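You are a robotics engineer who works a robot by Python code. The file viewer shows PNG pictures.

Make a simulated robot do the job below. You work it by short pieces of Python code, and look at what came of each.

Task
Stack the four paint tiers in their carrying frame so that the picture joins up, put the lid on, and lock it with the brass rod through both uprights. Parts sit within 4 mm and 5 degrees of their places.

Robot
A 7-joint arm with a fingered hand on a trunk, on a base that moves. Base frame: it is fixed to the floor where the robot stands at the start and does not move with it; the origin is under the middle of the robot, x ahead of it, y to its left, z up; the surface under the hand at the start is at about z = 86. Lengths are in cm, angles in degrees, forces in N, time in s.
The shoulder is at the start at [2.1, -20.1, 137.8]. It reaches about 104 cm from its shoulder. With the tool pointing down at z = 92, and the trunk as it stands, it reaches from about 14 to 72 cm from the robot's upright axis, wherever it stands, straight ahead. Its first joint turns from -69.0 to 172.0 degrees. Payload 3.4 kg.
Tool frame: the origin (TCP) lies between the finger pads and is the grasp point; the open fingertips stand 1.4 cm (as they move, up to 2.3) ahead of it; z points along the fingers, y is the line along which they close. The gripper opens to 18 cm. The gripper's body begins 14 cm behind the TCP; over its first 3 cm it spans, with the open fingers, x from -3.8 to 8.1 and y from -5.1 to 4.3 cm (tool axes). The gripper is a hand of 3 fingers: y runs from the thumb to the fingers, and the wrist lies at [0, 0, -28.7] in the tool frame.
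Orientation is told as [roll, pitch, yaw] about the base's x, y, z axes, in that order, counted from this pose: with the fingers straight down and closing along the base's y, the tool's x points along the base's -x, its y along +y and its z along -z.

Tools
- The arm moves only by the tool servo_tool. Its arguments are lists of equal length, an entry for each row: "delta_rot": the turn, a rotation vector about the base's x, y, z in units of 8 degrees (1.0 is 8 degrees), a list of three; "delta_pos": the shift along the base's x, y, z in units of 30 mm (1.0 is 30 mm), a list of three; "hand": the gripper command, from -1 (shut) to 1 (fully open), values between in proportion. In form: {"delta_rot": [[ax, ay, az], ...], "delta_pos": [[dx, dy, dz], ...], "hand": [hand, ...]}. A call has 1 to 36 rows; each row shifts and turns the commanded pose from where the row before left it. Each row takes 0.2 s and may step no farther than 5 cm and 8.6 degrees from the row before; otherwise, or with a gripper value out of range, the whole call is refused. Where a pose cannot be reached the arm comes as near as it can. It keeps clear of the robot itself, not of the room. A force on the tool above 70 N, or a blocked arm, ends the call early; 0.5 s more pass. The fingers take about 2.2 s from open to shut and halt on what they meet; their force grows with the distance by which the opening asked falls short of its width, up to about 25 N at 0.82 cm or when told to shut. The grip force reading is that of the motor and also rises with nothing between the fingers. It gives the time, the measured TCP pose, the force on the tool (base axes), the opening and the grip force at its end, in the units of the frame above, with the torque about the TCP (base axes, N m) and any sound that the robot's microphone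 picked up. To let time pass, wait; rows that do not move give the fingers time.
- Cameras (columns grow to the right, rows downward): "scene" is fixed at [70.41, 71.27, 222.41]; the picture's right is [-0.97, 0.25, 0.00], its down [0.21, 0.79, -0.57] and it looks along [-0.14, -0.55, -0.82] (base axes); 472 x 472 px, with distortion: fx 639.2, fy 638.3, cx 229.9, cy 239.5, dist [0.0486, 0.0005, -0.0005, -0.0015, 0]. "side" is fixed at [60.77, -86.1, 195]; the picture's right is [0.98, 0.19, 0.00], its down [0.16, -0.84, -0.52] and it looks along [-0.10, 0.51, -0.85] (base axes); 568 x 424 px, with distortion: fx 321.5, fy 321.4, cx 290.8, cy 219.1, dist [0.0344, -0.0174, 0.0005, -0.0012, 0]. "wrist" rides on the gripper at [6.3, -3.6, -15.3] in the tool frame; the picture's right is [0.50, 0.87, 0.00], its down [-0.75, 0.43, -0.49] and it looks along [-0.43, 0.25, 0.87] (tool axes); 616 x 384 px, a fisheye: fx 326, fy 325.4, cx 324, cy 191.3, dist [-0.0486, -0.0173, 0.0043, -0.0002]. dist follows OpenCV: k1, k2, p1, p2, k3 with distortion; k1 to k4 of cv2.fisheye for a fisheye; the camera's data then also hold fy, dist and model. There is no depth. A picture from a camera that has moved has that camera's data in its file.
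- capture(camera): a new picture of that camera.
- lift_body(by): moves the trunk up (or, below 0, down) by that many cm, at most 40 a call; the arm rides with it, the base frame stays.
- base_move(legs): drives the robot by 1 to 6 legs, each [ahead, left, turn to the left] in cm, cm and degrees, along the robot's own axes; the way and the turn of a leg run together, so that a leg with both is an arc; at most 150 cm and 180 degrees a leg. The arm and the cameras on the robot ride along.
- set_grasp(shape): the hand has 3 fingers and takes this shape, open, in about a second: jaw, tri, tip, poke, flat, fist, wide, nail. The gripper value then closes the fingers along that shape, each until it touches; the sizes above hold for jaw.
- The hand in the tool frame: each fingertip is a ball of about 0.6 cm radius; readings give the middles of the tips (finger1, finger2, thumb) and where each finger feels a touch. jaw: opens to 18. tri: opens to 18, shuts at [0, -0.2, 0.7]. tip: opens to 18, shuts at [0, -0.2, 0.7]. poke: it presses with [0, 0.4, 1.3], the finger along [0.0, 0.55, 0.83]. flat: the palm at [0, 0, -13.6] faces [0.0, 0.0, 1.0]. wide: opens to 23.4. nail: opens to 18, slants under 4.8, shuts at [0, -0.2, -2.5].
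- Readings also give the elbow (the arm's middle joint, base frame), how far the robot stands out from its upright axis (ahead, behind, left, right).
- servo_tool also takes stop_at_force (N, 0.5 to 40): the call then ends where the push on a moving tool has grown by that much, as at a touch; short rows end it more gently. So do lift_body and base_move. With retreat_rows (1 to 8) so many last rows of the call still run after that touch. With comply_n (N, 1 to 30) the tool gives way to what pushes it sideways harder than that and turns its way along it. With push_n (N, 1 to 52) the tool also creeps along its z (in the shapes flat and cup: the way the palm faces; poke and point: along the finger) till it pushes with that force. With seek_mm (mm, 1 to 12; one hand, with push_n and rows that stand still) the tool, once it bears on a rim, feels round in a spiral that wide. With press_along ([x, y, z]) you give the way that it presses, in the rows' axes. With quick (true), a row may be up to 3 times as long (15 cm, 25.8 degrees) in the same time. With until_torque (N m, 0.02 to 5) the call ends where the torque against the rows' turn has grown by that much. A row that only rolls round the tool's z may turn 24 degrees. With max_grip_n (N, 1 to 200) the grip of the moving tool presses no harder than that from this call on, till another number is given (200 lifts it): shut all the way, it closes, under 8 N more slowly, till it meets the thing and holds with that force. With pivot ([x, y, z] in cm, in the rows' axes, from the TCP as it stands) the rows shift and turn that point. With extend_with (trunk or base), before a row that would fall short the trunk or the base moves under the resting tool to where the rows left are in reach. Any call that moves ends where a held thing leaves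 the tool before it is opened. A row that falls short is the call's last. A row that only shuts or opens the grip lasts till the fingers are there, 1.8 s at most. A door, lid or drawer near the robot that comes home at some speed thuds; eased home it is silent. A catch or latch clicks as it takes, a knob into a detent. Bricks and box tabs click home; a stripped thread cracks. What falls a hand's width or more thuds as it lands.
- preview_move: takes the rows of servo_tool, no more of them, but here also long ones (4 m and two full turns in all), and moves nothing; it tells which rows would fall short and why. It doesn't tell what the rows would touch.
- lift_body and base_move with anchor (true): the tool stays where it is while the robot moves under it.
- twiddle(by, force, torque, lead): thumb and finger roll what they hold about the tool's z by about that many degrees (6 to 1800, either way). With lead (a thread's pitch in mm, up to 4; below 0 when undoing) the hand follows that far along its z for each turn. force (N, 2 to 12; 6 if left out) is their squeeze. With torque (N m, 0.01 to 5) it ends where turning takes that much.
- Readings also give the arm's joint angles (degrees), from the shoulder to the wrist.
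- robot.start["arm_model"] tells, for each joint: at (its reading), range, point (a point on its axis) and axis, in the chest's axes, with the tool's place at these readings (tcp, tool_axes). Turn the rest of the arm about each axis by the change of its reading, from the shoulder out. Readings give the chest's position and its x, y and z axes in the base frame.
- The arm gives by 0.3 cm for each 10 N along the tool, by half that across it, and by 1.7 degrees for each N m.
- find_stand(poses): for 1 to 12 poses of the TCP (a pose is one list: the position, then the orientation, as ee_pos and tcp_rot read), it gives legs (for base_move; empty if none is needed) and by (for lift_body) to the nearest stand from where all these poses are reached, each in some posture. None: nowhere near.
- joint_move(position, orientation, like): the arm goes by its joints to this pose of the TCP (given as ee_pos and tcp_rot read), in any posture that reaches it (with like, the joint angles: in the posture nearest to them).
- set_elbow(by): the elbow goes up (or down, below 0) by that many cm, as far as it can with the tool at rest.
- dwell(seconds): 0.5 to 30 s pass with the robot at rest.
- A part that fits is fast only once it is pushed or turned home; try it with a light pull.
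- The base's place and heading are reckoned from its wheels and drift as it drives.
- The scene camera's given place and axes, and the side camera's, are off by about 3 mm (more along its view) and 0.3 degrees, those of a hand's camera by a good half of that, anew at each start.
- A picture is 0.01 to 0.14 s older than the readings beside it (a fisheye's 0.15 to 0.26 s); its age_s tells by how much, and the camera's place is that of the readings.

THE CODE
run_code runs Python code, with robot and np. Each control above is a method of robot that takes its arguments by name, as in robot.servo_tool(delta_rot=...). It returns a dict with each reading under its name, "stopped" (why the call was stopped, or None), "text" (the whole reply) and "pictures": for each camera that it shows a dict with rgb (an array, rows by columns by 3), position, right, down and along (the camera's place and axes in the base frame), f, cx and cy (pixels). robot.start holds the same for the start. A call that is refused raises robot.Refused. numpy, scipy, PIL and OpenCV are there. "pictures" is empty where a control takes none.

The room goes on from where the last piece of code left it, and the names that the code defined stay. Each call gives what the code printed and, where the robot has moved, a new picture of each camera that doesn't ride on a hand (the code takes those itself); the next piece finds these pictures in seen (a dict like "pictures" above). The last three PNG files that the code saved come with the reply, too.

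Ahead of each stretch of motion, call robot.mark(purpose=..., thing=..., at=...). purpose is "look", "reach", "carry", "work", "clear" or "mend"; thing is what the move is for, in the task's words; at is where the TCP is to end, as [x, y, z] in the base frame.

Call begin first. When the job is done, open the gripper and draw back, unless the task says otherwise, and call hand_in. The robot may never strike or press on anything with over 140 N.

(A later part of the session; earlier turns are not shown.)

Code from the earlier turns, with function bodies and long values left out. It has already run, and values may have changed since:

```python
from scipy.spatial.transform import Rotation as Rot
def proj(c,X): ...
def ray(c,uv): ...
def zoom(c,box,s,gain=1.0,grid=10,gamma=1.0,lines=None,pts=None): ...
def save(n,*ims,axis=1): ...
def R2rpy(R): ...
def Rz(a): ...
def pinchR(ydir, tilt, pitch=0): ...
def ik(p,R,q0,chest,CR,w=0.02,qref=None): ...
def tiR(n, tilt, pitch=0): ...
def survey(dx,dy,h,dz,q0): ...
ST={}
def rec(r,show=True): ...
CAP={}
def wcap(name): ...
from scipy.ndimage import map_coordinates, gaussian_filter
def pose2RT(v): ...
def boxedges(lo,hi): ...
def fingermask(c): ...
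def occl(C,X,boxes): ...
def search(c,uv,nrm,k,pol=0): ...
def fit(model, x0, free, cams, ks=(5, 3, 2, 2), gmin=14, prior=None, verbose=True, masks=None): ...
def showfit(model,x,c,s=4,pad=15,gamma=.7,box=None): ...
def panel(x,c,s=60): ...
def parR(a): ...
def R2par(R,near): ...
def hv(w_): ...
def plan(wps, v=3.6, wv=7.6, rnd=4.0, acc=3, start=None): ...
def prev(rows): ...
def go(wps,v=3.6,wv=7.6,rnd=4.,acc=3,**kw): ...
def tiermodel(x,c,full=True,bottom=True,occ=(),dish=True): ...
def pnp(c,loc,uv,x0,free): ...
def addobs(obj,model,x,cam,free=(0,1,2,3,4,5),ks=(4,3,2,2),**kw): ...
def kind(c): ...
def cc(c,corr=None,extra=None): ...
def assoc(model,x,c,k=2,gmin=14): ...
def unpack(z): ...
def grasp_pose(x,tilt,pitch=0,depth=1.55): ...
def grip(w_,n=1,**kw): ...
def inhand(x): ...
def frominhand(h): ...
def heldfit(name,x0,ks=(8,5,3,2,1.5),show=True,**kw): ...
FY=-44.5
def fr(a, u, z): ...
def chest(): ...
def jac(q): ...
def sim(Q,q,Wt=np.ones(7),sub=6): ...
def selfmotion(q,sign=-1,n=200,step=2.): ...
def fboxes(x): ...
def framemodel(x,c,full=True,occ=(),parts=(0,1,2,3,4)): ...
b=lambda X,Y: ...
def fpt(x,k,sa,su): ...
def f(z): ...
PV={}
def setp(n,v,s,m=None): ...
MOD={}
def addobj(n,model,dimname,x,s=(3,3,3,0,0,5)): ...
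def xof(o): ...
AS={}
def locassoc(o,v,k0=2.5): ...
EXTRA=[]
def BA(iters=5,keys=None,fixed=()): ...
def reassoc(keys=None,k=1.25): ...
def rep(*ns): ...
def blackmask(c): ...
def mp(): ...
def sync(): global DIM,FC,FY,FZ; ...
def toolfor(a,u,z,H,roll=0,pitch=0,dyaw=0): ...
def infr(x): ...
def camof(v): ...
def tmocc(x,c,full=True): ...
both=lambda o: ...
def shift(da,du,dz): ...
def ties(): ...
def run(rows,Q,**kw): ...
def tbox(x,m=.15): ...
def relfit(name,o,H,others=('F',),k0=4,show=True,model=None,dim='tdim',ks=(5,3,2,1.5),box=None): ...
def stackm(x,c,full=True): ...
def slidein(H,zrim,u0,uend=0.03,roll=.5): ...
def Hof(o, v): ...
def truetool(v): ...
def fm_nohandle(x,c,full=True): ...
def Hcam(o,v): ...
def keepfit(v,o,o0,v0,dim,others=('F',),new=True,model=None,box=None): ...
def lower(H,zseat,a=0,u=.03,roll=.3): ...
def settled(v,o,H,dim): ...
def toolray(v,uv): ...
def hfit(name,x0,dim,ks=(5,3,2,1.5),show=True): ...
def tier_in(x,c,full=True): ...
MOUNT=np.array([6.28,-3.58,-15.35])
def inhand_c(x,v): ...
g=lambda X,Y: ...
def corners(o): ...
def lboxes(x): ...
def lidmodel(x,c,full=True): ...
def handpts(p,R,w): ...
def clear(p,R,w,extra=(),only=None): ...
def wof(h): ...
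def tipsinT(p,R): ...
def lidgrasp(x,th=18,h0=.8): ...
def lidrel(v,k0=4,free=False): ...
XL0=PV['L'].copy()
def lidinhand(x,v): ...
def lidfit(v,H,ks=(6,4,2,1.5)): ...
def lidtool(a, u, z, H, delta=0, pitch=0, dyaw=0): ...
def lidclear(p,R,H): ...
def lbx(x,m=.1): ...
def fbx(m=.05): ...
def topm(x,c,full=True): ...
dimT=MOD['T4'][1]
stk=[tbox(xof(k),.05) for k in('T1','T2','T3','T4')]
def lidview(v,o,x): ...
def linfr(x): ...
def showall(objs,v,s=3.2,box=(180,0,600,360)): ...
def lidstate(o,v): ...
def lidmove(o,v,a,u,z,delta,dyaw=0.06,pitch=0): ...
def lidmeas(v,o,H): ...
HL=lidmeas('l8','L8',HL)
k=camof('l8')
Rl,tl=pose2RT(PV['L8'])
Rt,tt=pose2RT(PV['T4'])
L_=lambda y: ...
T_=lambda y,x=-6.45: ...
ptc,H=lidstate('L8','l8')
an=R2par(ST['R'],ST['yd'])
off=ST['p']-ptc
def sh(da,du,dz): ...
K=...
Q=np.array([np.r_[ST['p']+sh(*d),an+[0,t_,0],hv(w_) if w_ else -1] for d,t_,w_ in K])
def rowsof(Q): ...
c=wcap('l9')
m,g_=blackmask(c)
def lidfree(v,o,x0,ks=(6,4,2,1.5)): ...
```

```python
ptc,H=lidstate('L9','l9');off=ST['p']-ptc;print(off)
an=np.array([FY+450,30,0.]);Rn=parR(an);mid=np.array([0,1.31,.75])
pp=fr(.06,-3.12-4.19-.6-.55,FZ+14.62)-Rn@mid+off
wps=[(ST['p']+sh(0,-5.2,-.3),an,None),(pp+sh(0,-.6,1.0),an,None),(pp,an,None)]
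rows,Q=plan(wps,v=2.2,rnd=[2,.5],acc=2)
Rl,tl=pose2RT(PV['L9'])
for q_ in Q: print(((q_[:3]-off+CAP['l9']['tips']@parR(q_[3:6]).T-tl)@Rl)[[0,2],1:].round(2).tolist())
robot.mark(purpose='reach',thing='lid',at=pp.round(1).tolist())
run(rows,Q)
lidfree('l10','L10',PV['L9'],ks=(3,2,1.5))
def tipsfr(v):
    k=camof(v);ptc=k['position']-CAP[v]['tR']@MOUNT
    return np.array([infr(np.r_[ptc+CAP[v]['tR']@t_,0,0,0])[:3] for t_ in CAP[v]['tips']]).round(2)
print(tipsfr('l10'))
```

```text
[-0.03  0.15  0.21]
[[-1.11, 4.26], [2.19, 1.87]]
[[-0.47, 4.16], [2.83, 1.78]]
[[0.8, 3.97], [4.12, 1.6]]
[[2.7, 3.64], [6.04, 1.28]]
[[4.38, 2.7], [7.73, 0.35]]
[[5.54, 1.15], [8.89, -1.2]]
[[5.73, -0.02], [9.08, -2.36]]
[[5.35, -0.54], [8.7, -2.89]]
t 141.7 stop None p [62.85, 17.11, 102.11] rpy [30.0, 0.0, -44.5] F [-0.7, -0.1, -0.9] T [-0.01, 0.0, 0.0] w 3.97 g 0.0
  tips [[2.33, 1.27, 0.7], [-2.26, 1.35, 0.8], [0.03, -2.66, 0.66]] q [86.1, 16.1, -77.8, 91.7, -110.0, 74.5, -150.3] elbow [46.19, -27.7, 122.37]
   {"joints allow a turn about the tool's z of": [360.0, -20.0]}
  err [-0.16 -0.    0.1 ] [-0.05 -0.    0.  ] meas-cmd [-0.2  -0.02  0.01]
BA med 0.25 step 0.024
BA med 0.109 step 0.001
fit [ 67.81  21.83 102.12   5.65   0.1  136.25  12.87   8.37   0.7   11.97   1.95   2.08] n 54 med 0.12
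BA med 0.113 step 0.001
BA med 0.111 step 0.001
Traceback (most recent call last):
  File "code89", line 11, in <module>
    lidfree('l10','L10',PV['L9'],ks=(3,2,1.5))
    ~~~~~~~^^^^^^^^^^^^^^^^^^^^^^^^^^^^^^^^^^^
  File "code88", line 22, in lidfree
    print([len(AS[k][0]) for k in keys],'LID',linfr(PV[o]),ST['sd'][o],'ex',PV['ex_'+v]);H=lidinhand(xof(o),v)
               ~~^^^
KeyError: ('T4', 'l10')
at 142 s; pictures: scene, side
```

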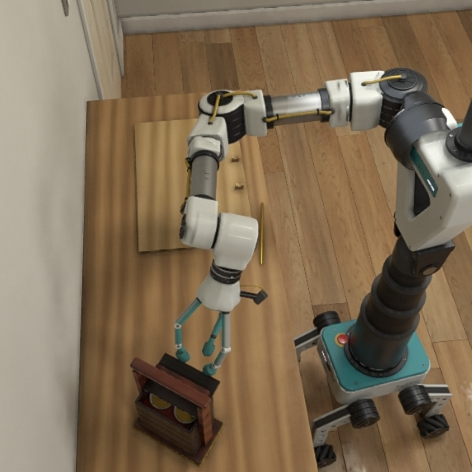

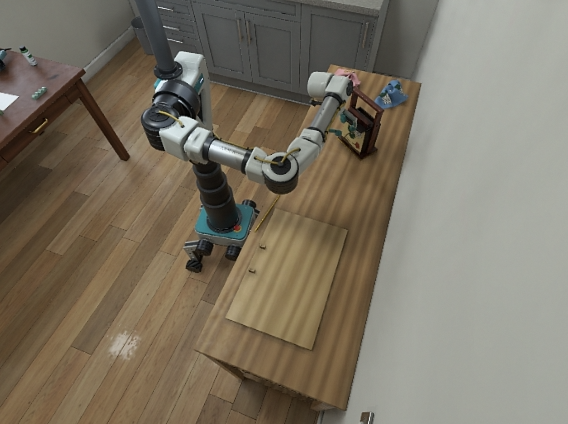

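```python
def lidfree(v,o,x0,ks=(6,4,2,1.5),new=True,box=(150,0,616,360)):
    c=wcap(v) if new else CAP[v]
    m,g_=blackmask(c);c['xm']=m|g_;c['locc']=fbx(.1);c['occ']=stk+lbx(x0);c['tocc']=fbx()+lbx(x0)
    locassoc('F',v,4);sv=EXTRA[:];EXTRA[:]=[]
    for i in range(2): BA(3,keys=[('F',v)],fixed=['wrist','fdim','F']);reassoc([('F',v)])
    x=fit(lidmodel,np.r_[x0[:6],PV['ldim']],range(6),[camof(v)],ks=ks);keys=[k for k in lidview(v,o,x) if k in AS]
    for i in range(2): BA(3,keys=keys,fixed=['wrist','scene','side','fdim','ldim',dimT,'F','T4']);reassoc(keys)
    EXTRA[:]=sv
    print([len(AS[k][0]) for k in keys],'LID',linfr(PV[o]),ST['sd'][o],'ex',PV['ex_'+v]);H=lidinhand(xof(o),v)
    save('b.png',showall((o,'F','T4'),v,3.2,box))
def tipsfr(v):
    k=camof(v);ptc=k['position']-CAP[v]['tR']@MOUNT
    return np.array([infr(np.r_[ptc+CAP[v]['tR']@t_,0,0,0])[:3] for t_ in CAP[v]['tips']]).round(2)
lidfree('l10','L10',PV['L10'],ks=(2,1.5),new=False);print(tipsfr('l10'))
```

```text
BA med 0.11 step 0.0
BA med 0.108 step 0.0
fit [ 67.81  21.83 102.12   5.63   0.09 136.25  12.87   8.37   0.7   11.97   1.95   2.08] n 54 med 0.12
BA med 0.113 step 0.001
BA med 0.11 step 0.0
[54, 81] LID [ 0.07 -3.16 14.93  5.61  0.09  0.69] [0.03 0.03 0.05 0.34 0.2  0.19] ex [ 0.05 -0.13  0.05  0.05 -0.02 -0.1 ]
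tips in lid [[2.39, 5.36, -0.58], [-2.2, 5.3, -0.63], [0.14, 8.61, -2.85]] hand rel [-90.73  35.61   0.17]
[[ -2.26  -8.58  14.87]
 [  2.33  -8.46  14.82]
 [  0.04 -12.    12.94]]
at 142 s; pictures: b.png
```

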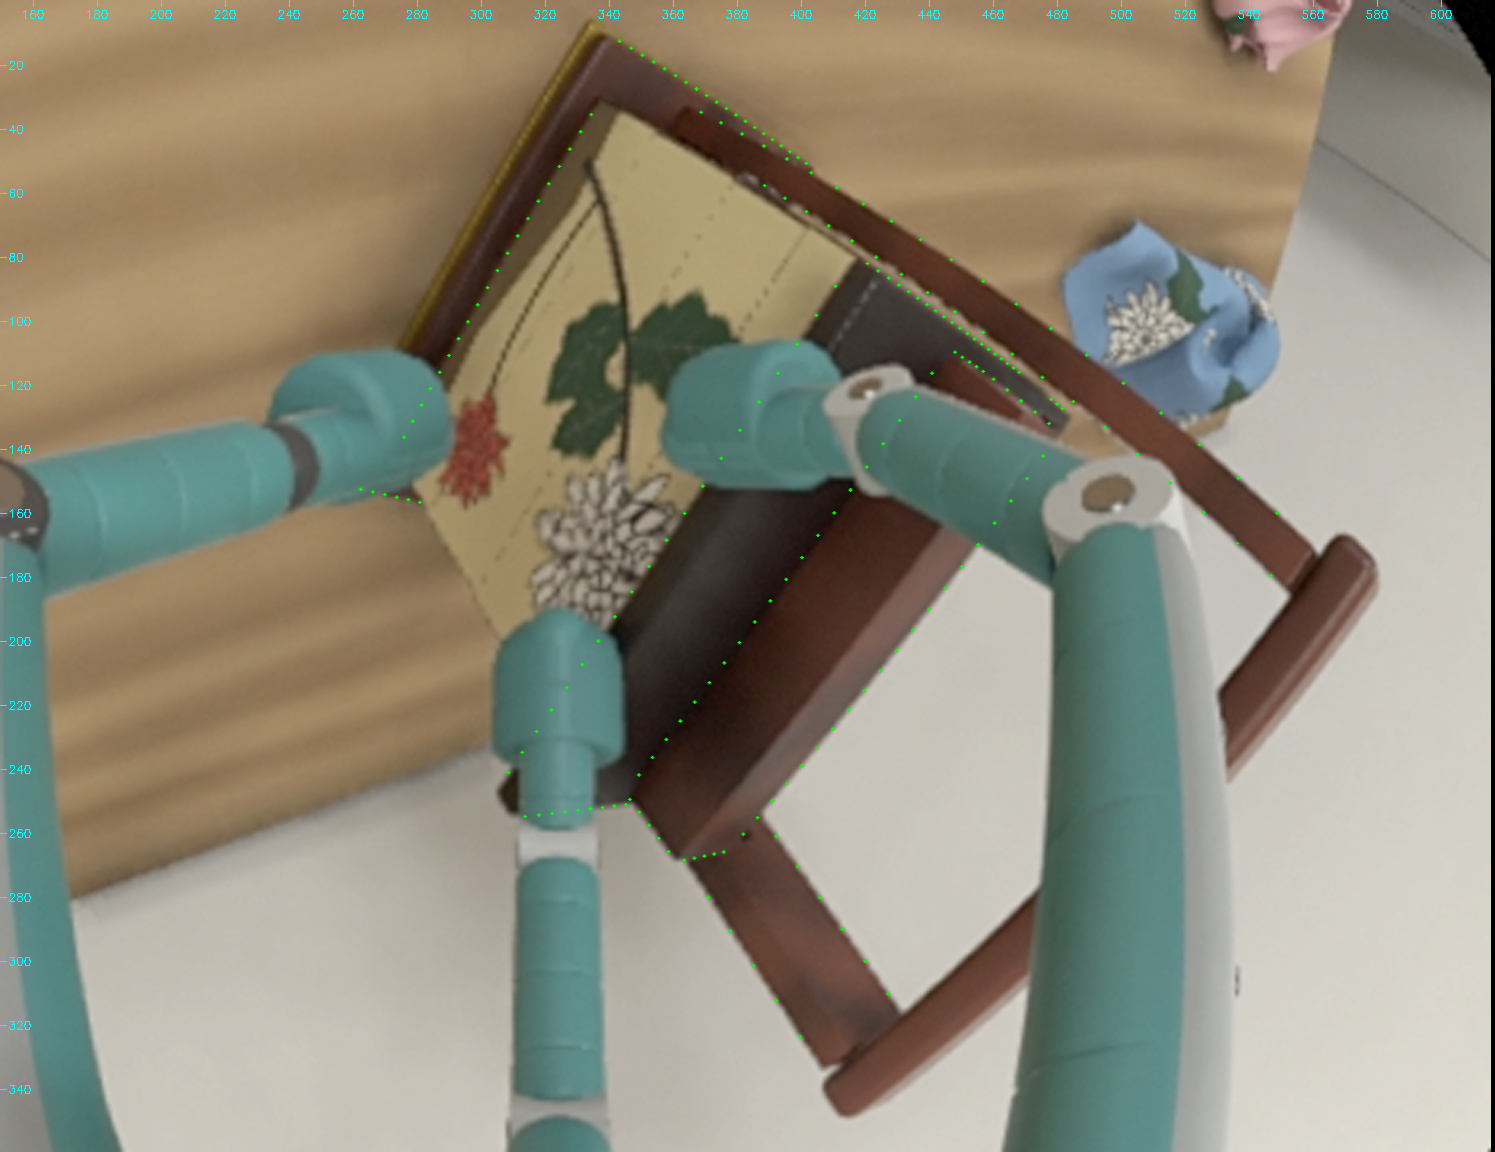

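```python
e=shift(0,3.5,-.1)
robot.mark(purpose='work',thing='lid',at=e.round(1).tolist())
go([(e,None,None)],v=.4,acc=2,stop_at_force=3)
lidfree('l11','L11',np.r_[fr(.06,-.22,FZ+14.5),0,0,FY+180],ks=(5,3,2,1.5));print(tipsfr('l11'))
```

```text
t 144.3 stop None p [65.23, 19.68, 102.0] rpy [29.9, 0.0, -44.5] F [-0.3, -0.6, 0.5] T [0.01, -0.01, -0.02] w 3.98 g 0.0
  tips [[2.33, 1.27, 0.7], [-2.26, 1.35, 0.8], [0.03, -2.66, 0.66]] q [86.3, 11.7, -78.0, 84.1, -109.8, 73.3, -153.4] elbow [46.47, -24.95, 122.62]
   {"joints allow a turn about the tool's z of": [360.0, -20.0]}
  err [-0.07  0.07 -0.01] [ 0.  -0.1  0. ] meas-cmd [-0.27  0.06  0.  ]
BA med 0.926 step 0.037
BA med 0.168 step 0.013
fit [ 69.84  23.88 101.83  -0.91   0.21 135.14  12.87   8.37   0.7   11.97   1.95   2.08] n 47 med 0.12
BA med 0.117 step 0.002
BA med 0.122 step 0.001
[47, 75] LID [ 0.08 -0.3  14.68 -0.93  0.21 -0.44] [0.03 0.03 0.06 0.31 0.21 0.19] ex [-0.01 -0.22  0.05  0.02 -0.03 -0.12]
tips in lid [[2.39, 4.8, 0.13], [-2.2, 4.65, 0.06], [0.07, 8.24, -1.75]] hand rel [-89.62  28.97   0.21]
[[-2.35 -5.08 14.72]
 [ 2.24 -4.97 14.67]
 [-0.05 -8.51 12.8 ]]
at 144 s; pictures: scene, side, b.png
```

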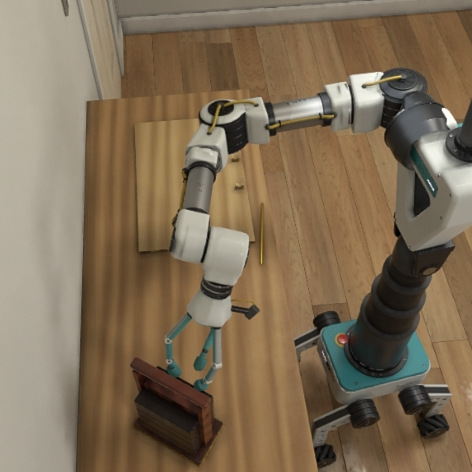

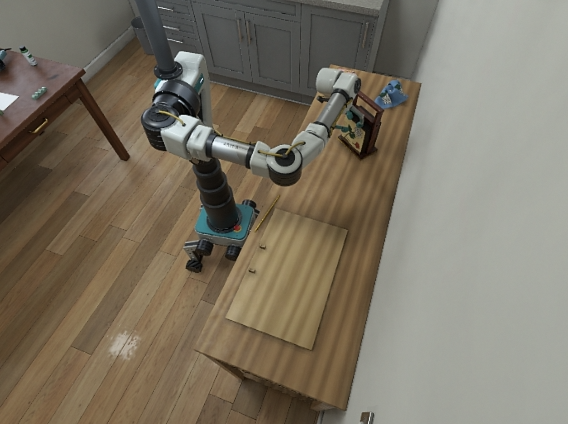

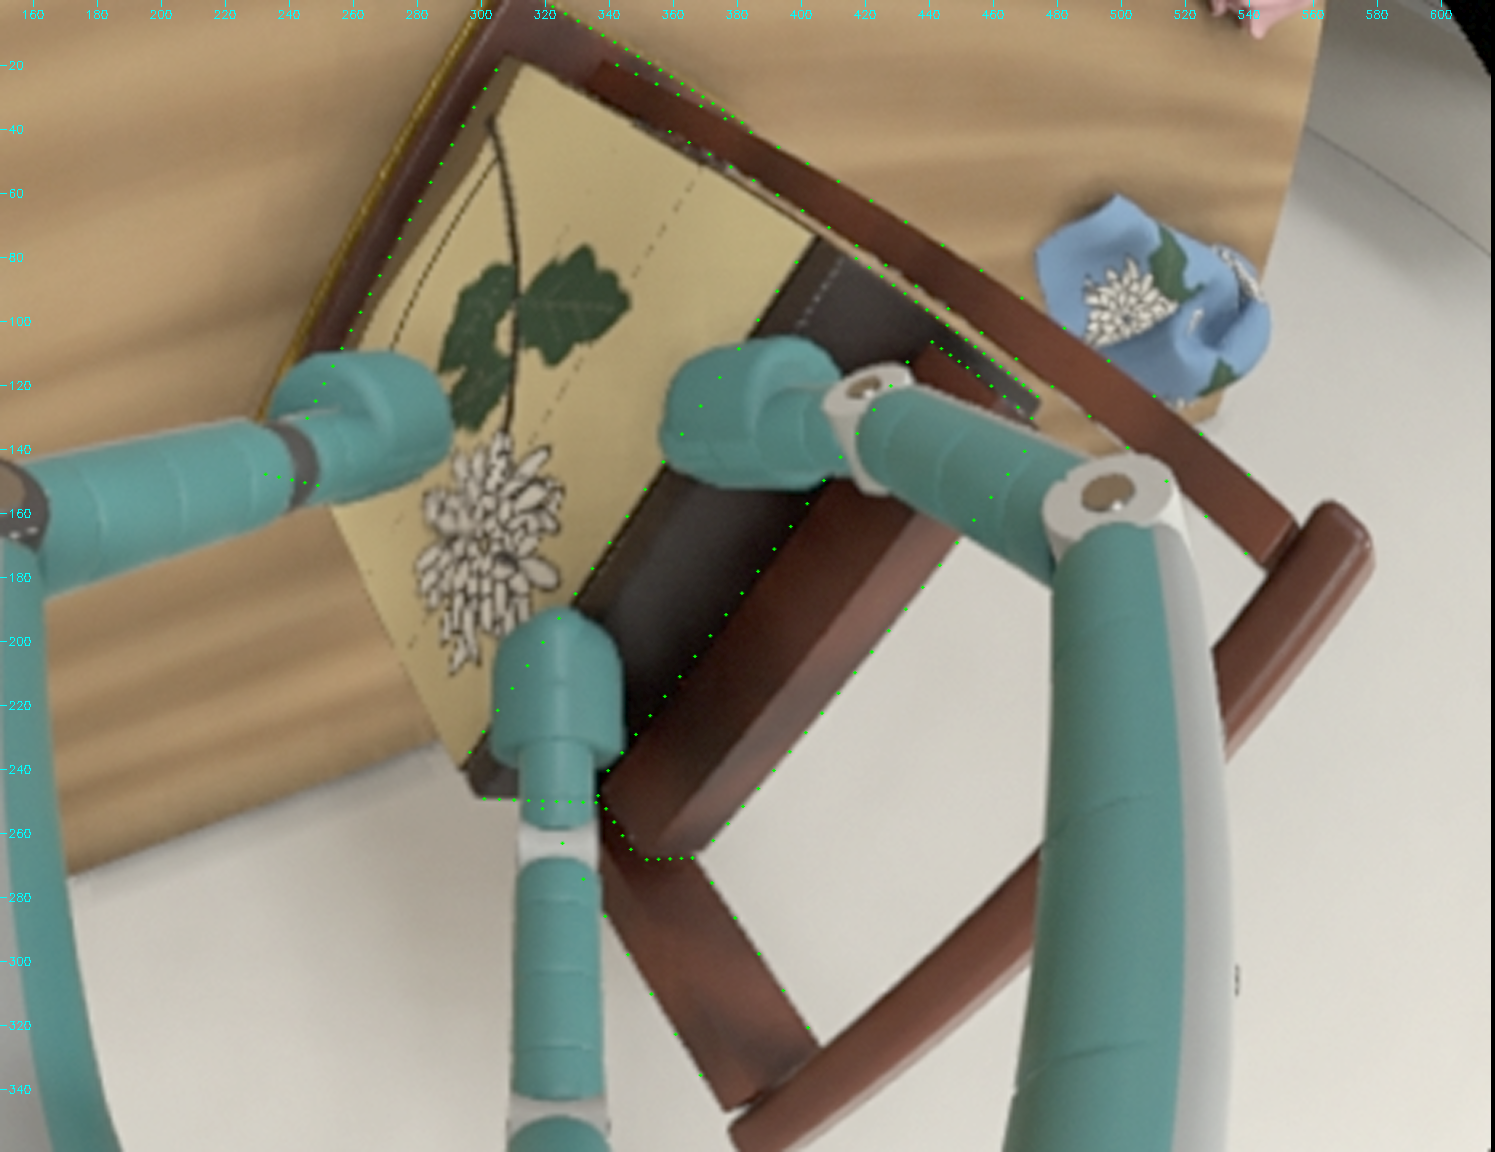

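```python
def fixedviews(tag):
    vs=[]
    for nm,k in (('S'+tag,'scene'),('D'+tag,'side')):
        CAP[nm]=dict(robot.capture(camera=k)['pictures'][k]);vs.append(nm)
    return vs
vs=fixedviews('l11')
# bore position in the lid from the earlier close views
R0,t0=pose2RT(XL0);ims=[]
def hitplane(c,uv,p0,n):
    d=ray(c,uv);d=np.array(d).reshape(-1,3)[-1] if np.ndim(d)>1 else d
    return c['position']+d*((p0-c['position'])@n)/(d@n)
def ring(c0,R,rad,n=16): 
    an=np.linspace(0,2*np.pi,n,endpoint=False);return c0+np.c_[0*an,rad*np.cos(an),rad*np.sin(an)]@R.T
for v,sx in(('r0',1),('r2',1),('y2',1),('b5',-1)):
    k=camof(v);sx=np.sign(((k['position']-t0)@R0)[0]);c0=t0+R0@np.array([sx*5.985,0,1.04]);uv=proj(k,c0[None])[0].astype(int)
    box=(max(uv[0]-18,0),max(uv[1]-18,0),uv[0]+18,uv[1]+18)
    im=zoom(k,box,12,gamma=.5,grid=0,pts=ring(c0,R0,.45),lines=[(t0+R0@np.array([sx*5.985,y0,z0]),t0+R0@np.array([sx*5.985,y1,z1])) for y0,z0,y1,z1 in((-.975,0,.975,0),(.975,0,.975,2.08),(.975,2.08,-.975,2.08),(-.975,2.08,-.975,0))]);ims.append(im)
save('b.png',*ims)
Rf,tf=pose2RT(xof('F'));ims=[]
for v,a_ in(('y10',-6.68),('l5',6.68),('l9',6.68),('Sl11',-7.6)):
    k=camof(v);c0=fr(a_,0,FZ+15.69);uv=proj(k,c0[None])[0].astype(int);h=18 if v[0]!='S' else 12
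    ims.append(zoom(k,(uv[0]-h,uv[1]-h,uv[0]+h,uv[1]+h),216/h,gamma=.5,grid=0,pts=ring(c0,Rf,.45),lines=[(fr(a_,s_*1.395,FZ+14),fr(a_,s_*1.395,FZ+18)) for s_ in(-1,1)]))
save('c.png',*ims)
```

```text
at 144 s; pictures: b.png, c.png
```

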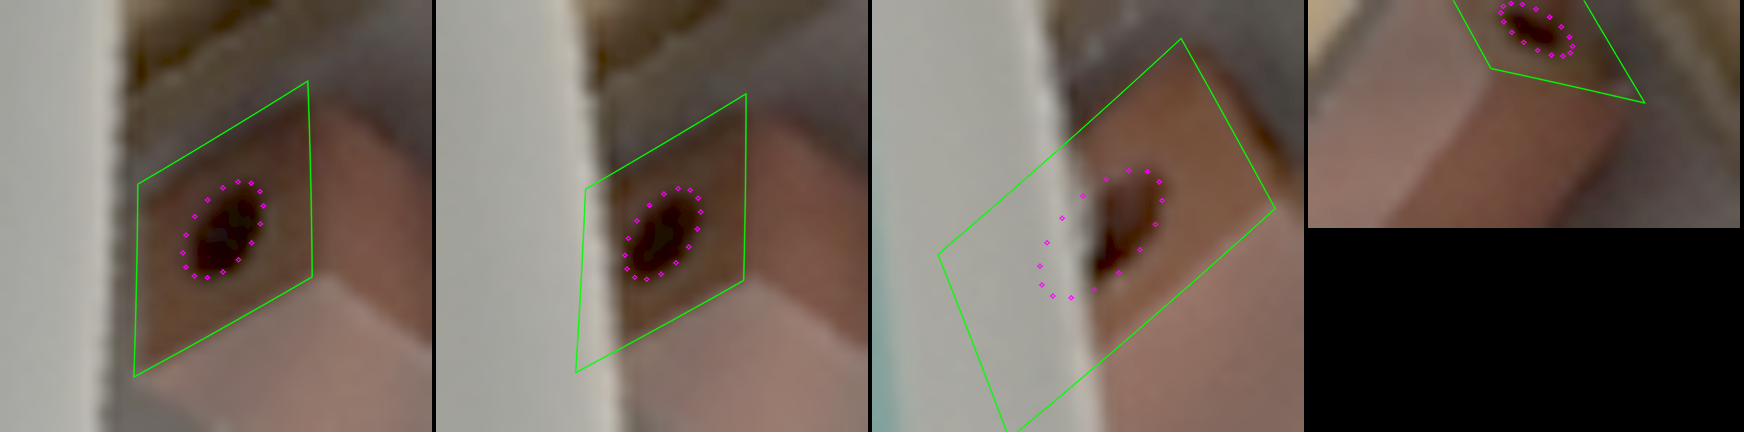

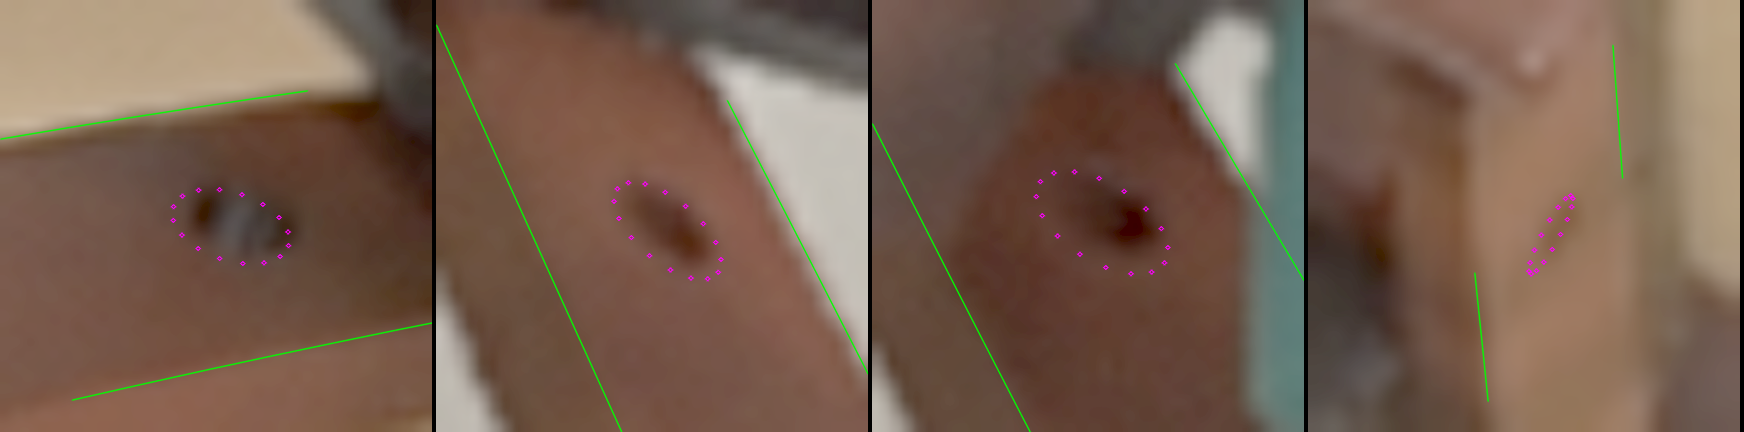

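```python
def lidtop(x,c,full=True):
    o=lidmodel(x,c,full)
    if full:
        R,t=pose2RT(x);L=(o[0]-t)@R
        if kind(c)!='wrist': o[2][L[:,2]<-.5]=False
    return o
def jointlid(o,wv,vs,level=True,show=True):
    x=PV[o].copy();MOD[o]=(lidtop,'ldim')
    setp(o,np.r_[x[:3],0,0,x[5]],[3,3,3,.15,.15,1] if level else 3)
    keys=[k for v in wv for k in ((o,v),('F',v)) if k in AS]
    for v in vs:
        c=CAP[v];c['locc']=fbx(.1);c['occ']=stk+lbx(x);c['tocc']=fbx()+lbx(x)
        setp('ex_'+v,np.zeros(6),[.3,.3,.3,0,0,0])
        for k in('F',o):
            AS[k,v]=assoc(MOD[k][0],xof(k),camof(v),1.5);keys.append((k,v))
    sv=EXTRA[:];EXTRA[:]=[]
    for i in range(3): BA(3,keys=keys,fixed=['wrist','scene','side','fdim','ldim','F']);reassoc(keys)
    EXTRA[:]=sv;print([(k,len(AS[k][0])) for k in keys]);print('LID',linfr(PV[o]),ST['sd'][o],[PV['ex_'+v] for v in list(wv)+list(vs)])
    if show:
        save('b.png',showall((o,'F'),vs[0],9,(125,350,230,465)),showall((o,'F'),vs[1],13,(330,85,390,165)))
jointlid('L11',['l11'],vs)
save('c.png',showall(('L11','F'),'l11',5,(280,50,590,360)))
```

```text
BA med 0.214 step 0.02
BA med 0.213 step 0.013
BA med 0.202 step 0.019
[(('L11', 'l11'), 46), (('F', 'l11'), 75), (('F', 'Sl11'), 93), (('L11', 'Sl11'), 22), (('F', 'Dl11'), 152), (('L11', 'Dl11'), 51)]
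LID [ 0.07 -0.41 14.76 -0.06  0.02 -0.26] [0.02 0.02 0.04 0.14 0.12 0.15] [array([-0.01, -0.23,  0.09,  0.  , -0.02, -0.1 ]), array([ 0.05, -0.16, -0.26,  0.  ,  0.  ,  0.  ]), array([-0.07, -0.05, -0.01,  0.  ,  0.  ,  0.  ])]
at 144 s; pictures: b.png, c.png
```

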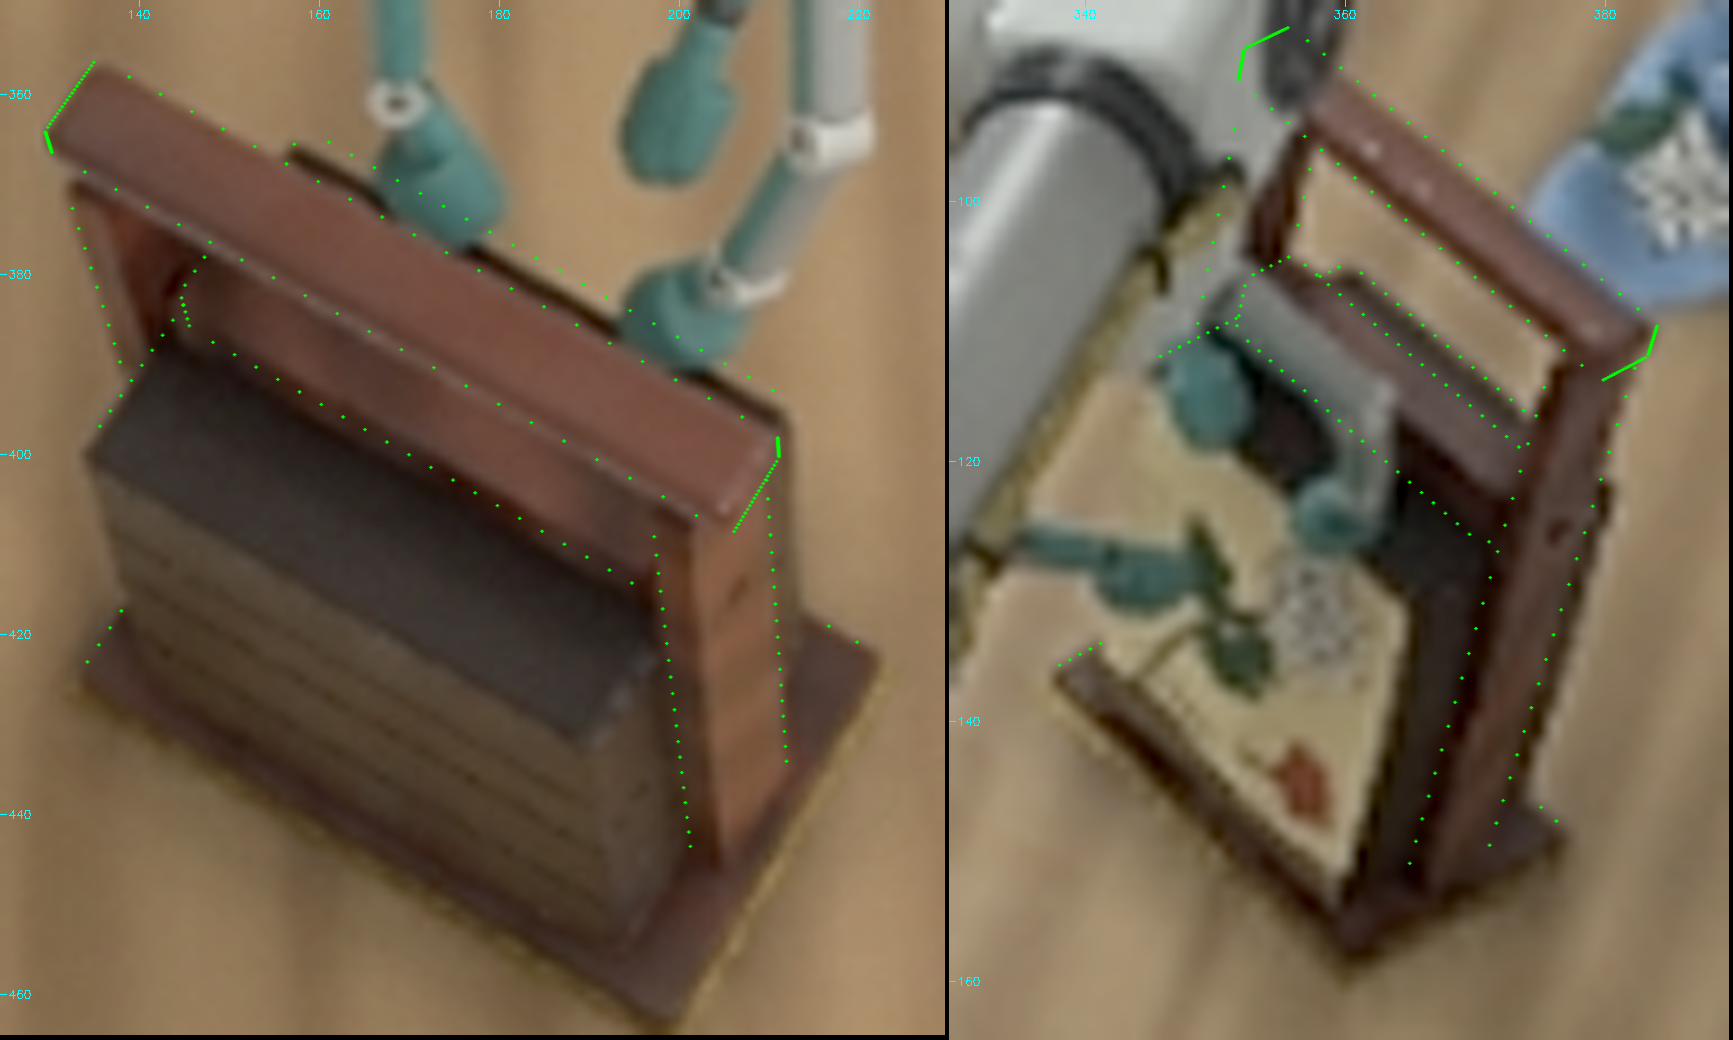

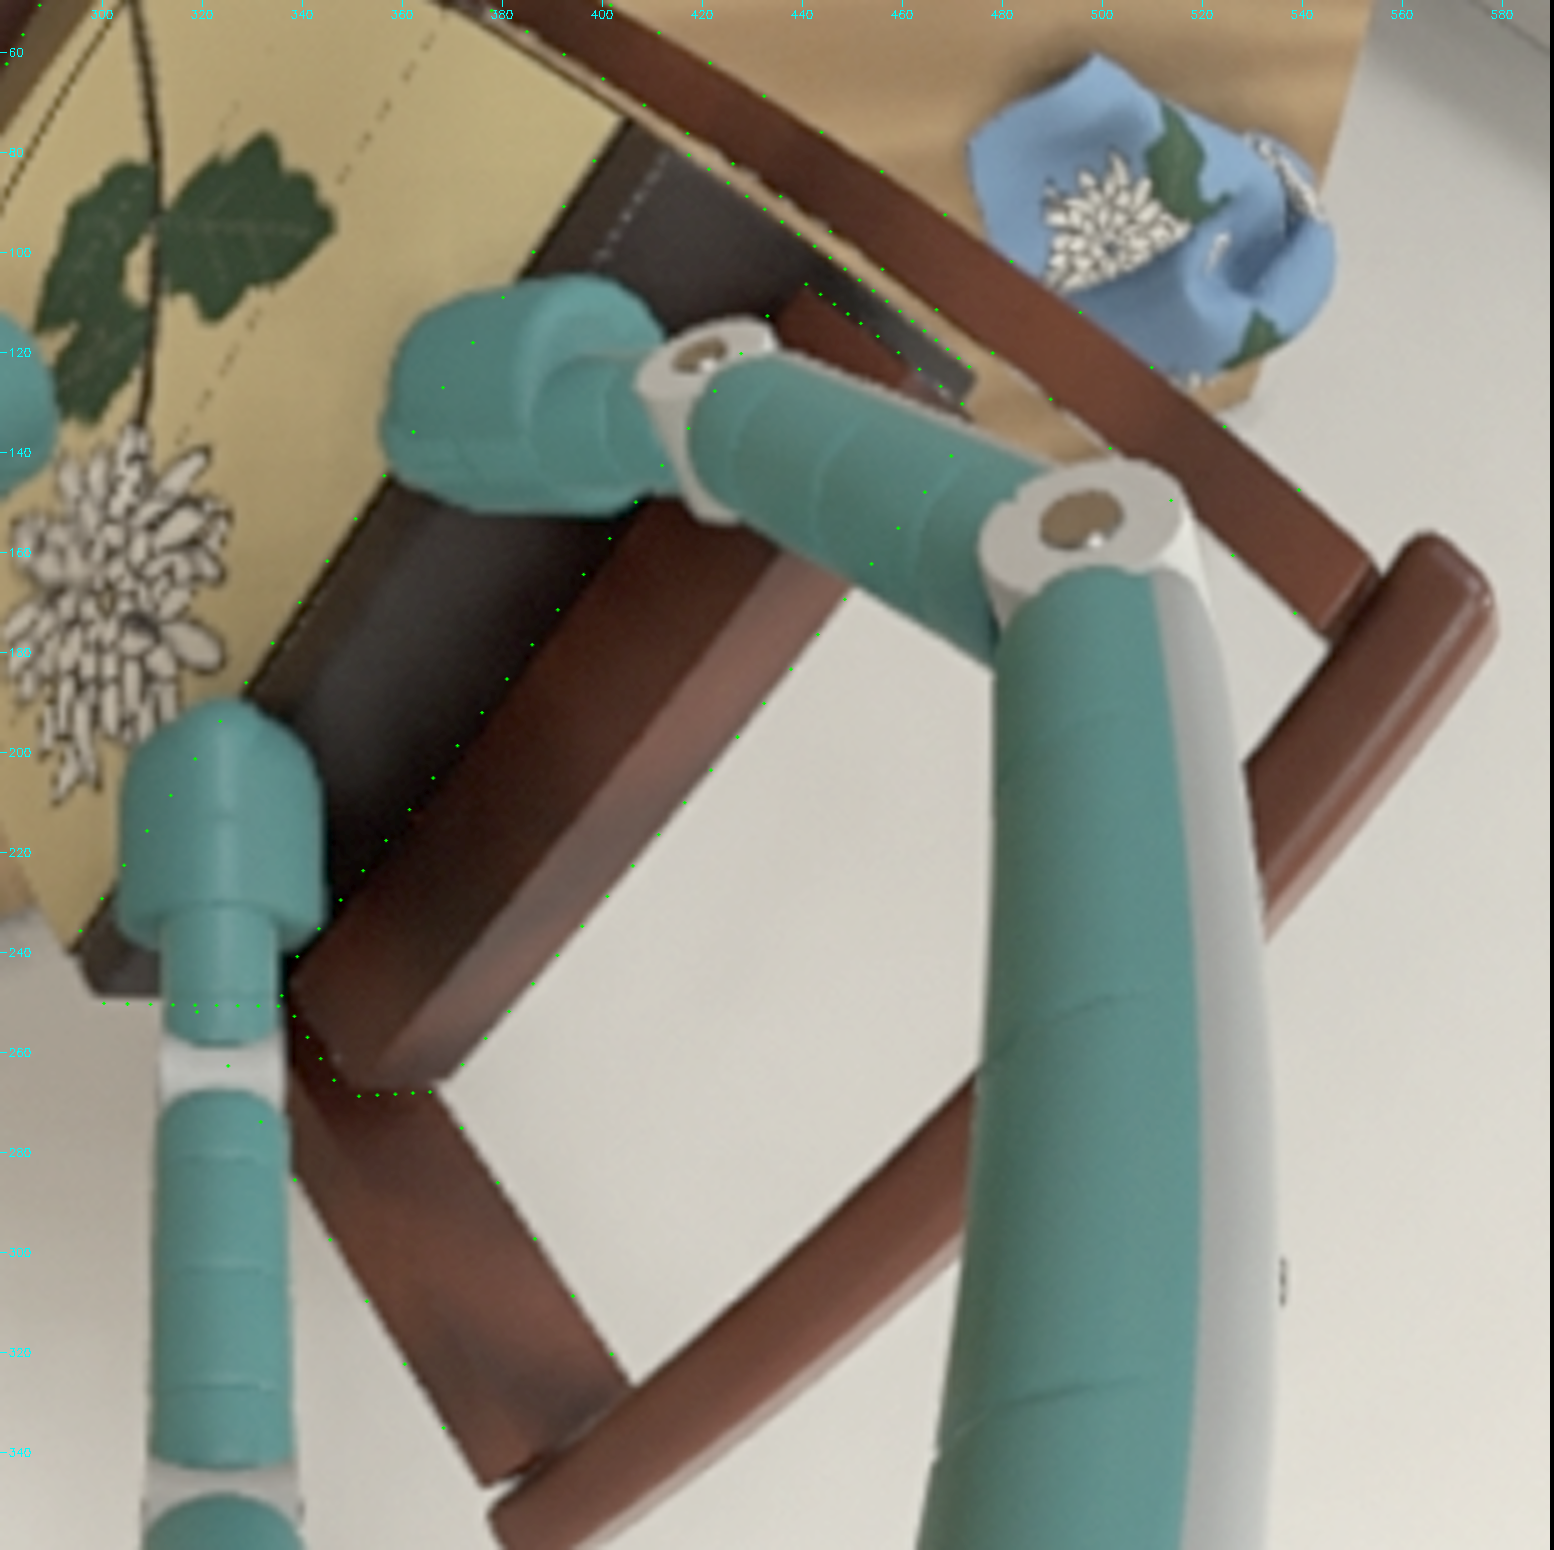

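```python
go([(shift(0,.24,-.15),None,None)],v=.15,acc=1)
lidfree('l12','L12',np.r_[fr(.06,-.05,FZ+14.62),0,0,FY+180],ks=(3,2,1.5));print(tipsfr('l12'))
vs2=fixedviews('l12')
a_=zoom(CAP['l11'],(280,50,500,290),4,gamma=.6,grid=20);b_=zoom(CAP['l12'],(280,50,500,290),4,gamma=.6,grid=20);save('b.png',a_,b_)
save('c.png',zoom(CAP['Sl11'],(125,350,230,465),8,gamma=.6),zoom(CAP['Sl12'],(125,350,230,465),8,gamma=.6))
```

```text
t 145.3 stop None p [65.4, 19.89, 101.82] rpy [30.0, -0.1, -44.5] F [-1.8, -1.3, 0.3] T [0.01, -0.01, 0.0] w 3.93 g 0.0
  tips [[2.24, 1.14, 0.67], [-2.28, 1.13, 0.75], [0.03, -2.66, 0.66]] q [86.3, 11.4, -78.1, 83.7, -109.9, 73.1, -153.5] elbow [46.59, -24.7, 122.7]
   {'touch': [[2.56, 1.83, 1.14], [-2.43, 1.71, 1.04], None], "joints allow a turn about the tool's z of": [360.0, -20.0]}
  err [ 0.    0.04 -0.03] [ 0.   0.1 -0.1] meas-cmd [-0.27  0.09 -0.03]
BA med 0.885 step 0.026
BA med 0.151 step 0.013
fit [ 69.89  23.94 101.81  -1.31   0.34 135.    12.87   8.37   0.7   11.97   1.95   2.08] n 47 med 0.11
BA med 0.119 step 0.002
BA med 0.138 step 0.013
[47, 76] LID [ 0.07 -0.22 14.63 -1.31  0.33 -0.59] [0.03 0.03 0.06 0.31 0.21 0.19] ex [ 0.09 -0.18  0.08  0.08 -0.07 -0.13]
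tips in lid [[2.31, 4.77, 0.12], [-2.21, 4.7, 0.03], [0.08, 8.09, -1.7]] hand rel [-89.47  28.69   0.24]
[[-2.29 -4.97 14.63]
 [ 2.23 -4.94 14.56]
 [-0.08 -8.27 12.74]]
at 145 s; pictures: scene, side, b.png, c.png
```

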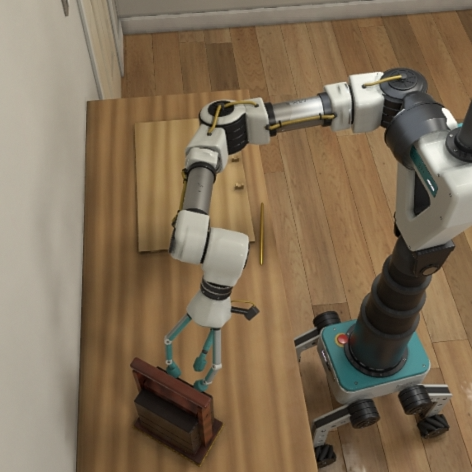

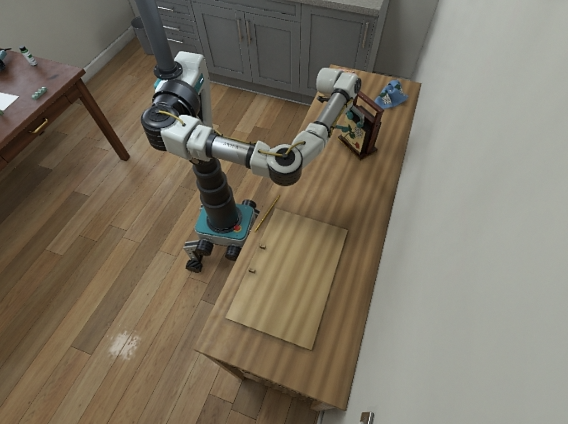

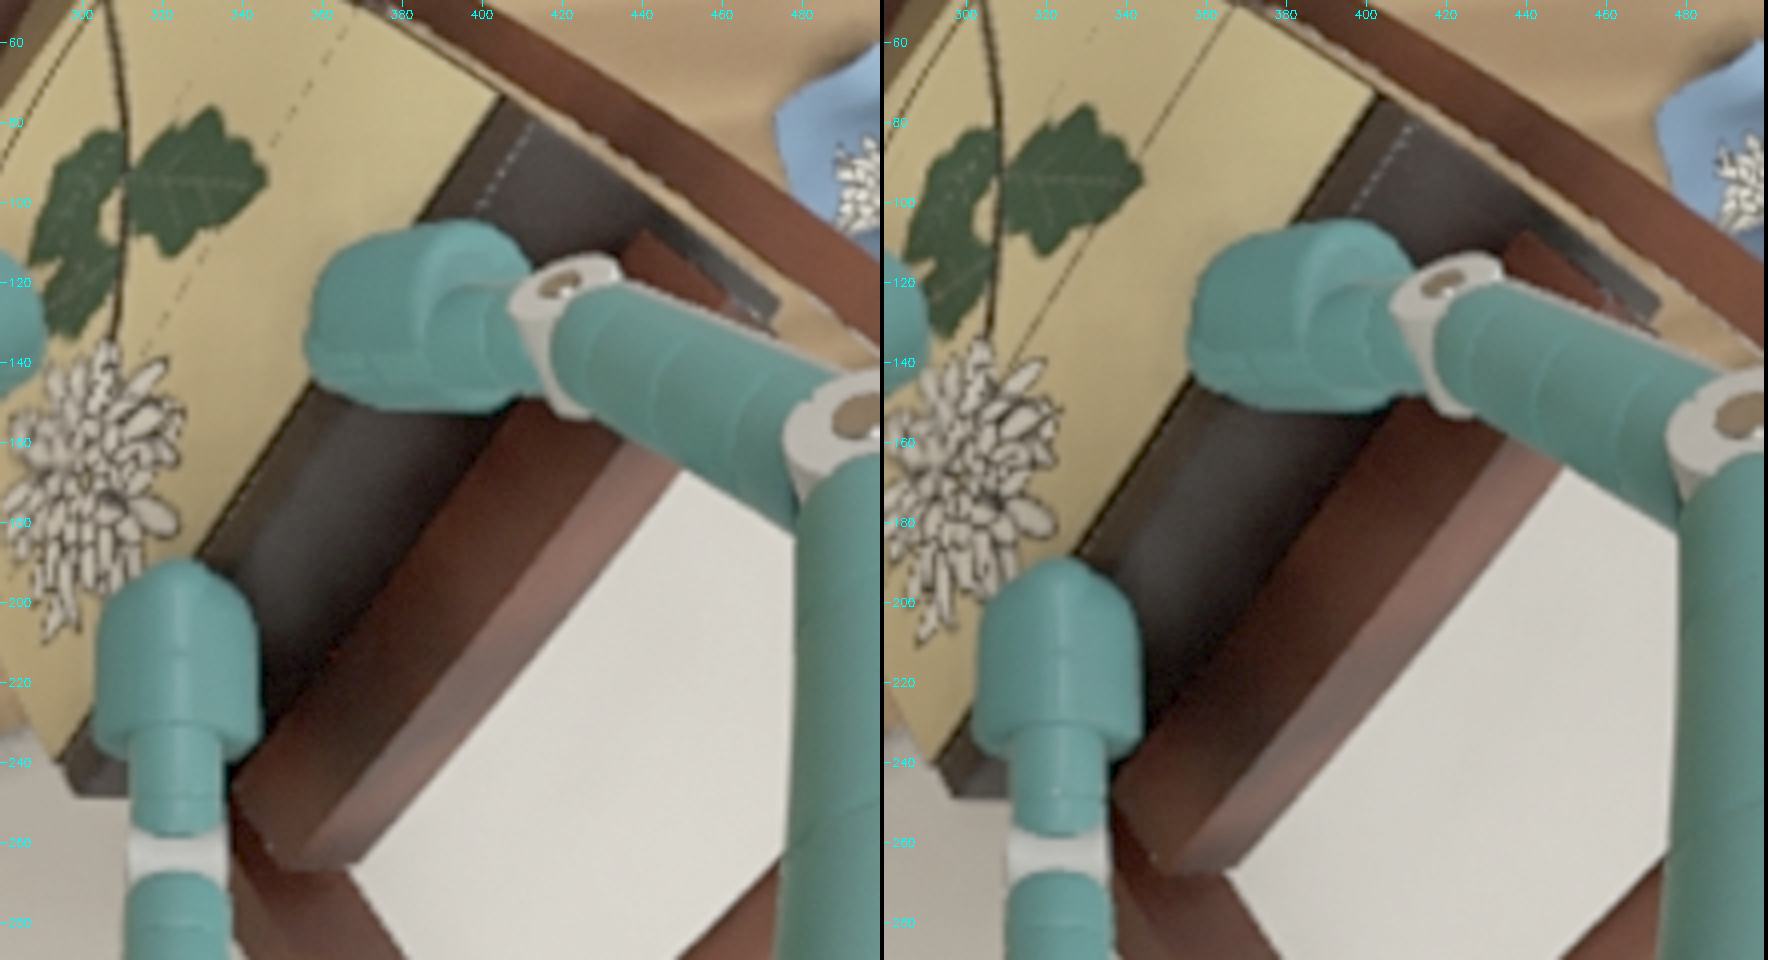

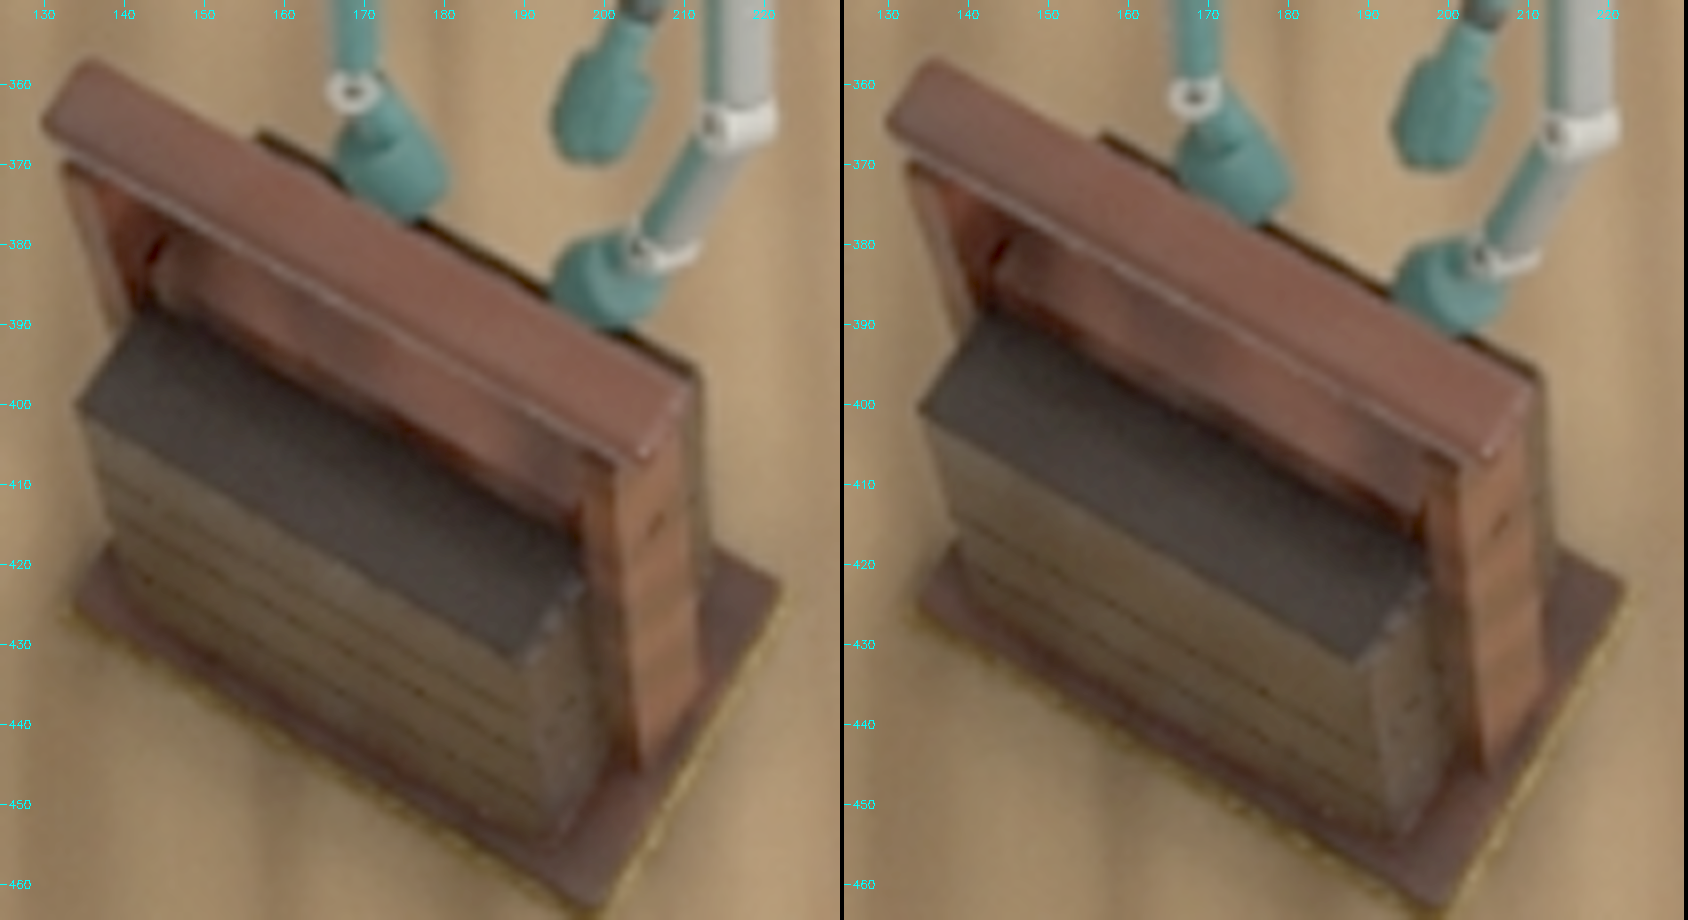

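```python
import matplotlib
from scipy.ndimage import map_coordinates
def prof(c,P):  # P: (n,m,3) -> mean over m
    uv=proj(c,P.reshape(-1,3));im=c['rgb'].astype(float)
    return np.stack([map_coordinates(im[...,k],[uv[:,1],uv[:,0]],order=3).reshape(P.shape[:2]).mean(1) for k in range(3)],1)
def uprof(c,z,us,As): return prof(c,np.array([[fr(a,u,FZ+z) for a in As] for u in us]))
def edgepos(us,p,sign=0):
    d=np.gradient(p,us,axis=0);g=np.linalg.norm(d,axis=1) if not sign else sign*d.sum(1);i=g.argmax();w=np.clip(g-.5*g[i],0,None);lo=i;hi=i
    while lo>0 and w[lo-1]>0: lo-=1
    while hi<len(us)-1 and w[hi+1]>0: hi+=1
    return round(float((us[lo:hi+1]*w[lo:hi+1]).sum()/w[lo:hi+1].sum()),2)
def scenecheck(v):
    c=cc(CAP[v],PV)
    for nm,z,u0,As in(('plate far',14.62,4.19,np.linspace(-5,5,41)),('plate near',14.62,-4.19,np.r_[np.linspace(-6,-4.6,8),np.linspace(-1,.8,9),np.linspace(4.4,6,8)]),('bar far foot',14.62,.975,np.linspace(-4,4,41)),
      ('handle near top',23.65,-.925,np.linspace(-7.8,-7.2,5)),('handle near top r',23.65,-.925,np.linspace(7,7.8,5)),('handle far bot',22.49,.925,np.linspace(-6,6,41)),('base far',0,4.955,np.linspace(-7,7,41))):
        us=np.linspace(u0-.7,u0+.7,71);print(v,nm,round(edgepos(us,uprof(c,z,us,As))-u0,2))
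    for nm,a_,u0 in(('L outer far',-7.6,1.395),('L outer near',-7.6,-1.395),('R outer far',7.6,1.395),('L inner far',-6.68,1.395)):
        us=np.linspace(u0-.6,u0+.6,61);P=np.array([[fr(a_,u,FZ+z) for z in np.linspace(16.5,20.5,21)] for u in us]);print(v,nm,round(edgepos(us,prof(c,P))-u0,2))
scenecheck('Sl11');scenecheck('Sl12')
c=cc(CAP['Sl0'],PV)
for nm,z,u0,As in(('rim far',13.85,4.22,np.linspace(-5,5,41)),('rim near',13.85,-4.22,np.linspace(-5,5,41))):
    us=np.linspace(u0-.7,u0+.7,71);print('Sl0',nm,round(edgepos(us,uprof(c,z,us,As))-u0,2))
```

```text
Traceback (most recent call last):
  File "code95", line 2, in <module>
    import matplotlib
ModuleNotFoundError: No module named 'matplotlib'
at 145 s; pictures: none, as the robot has not moved
```

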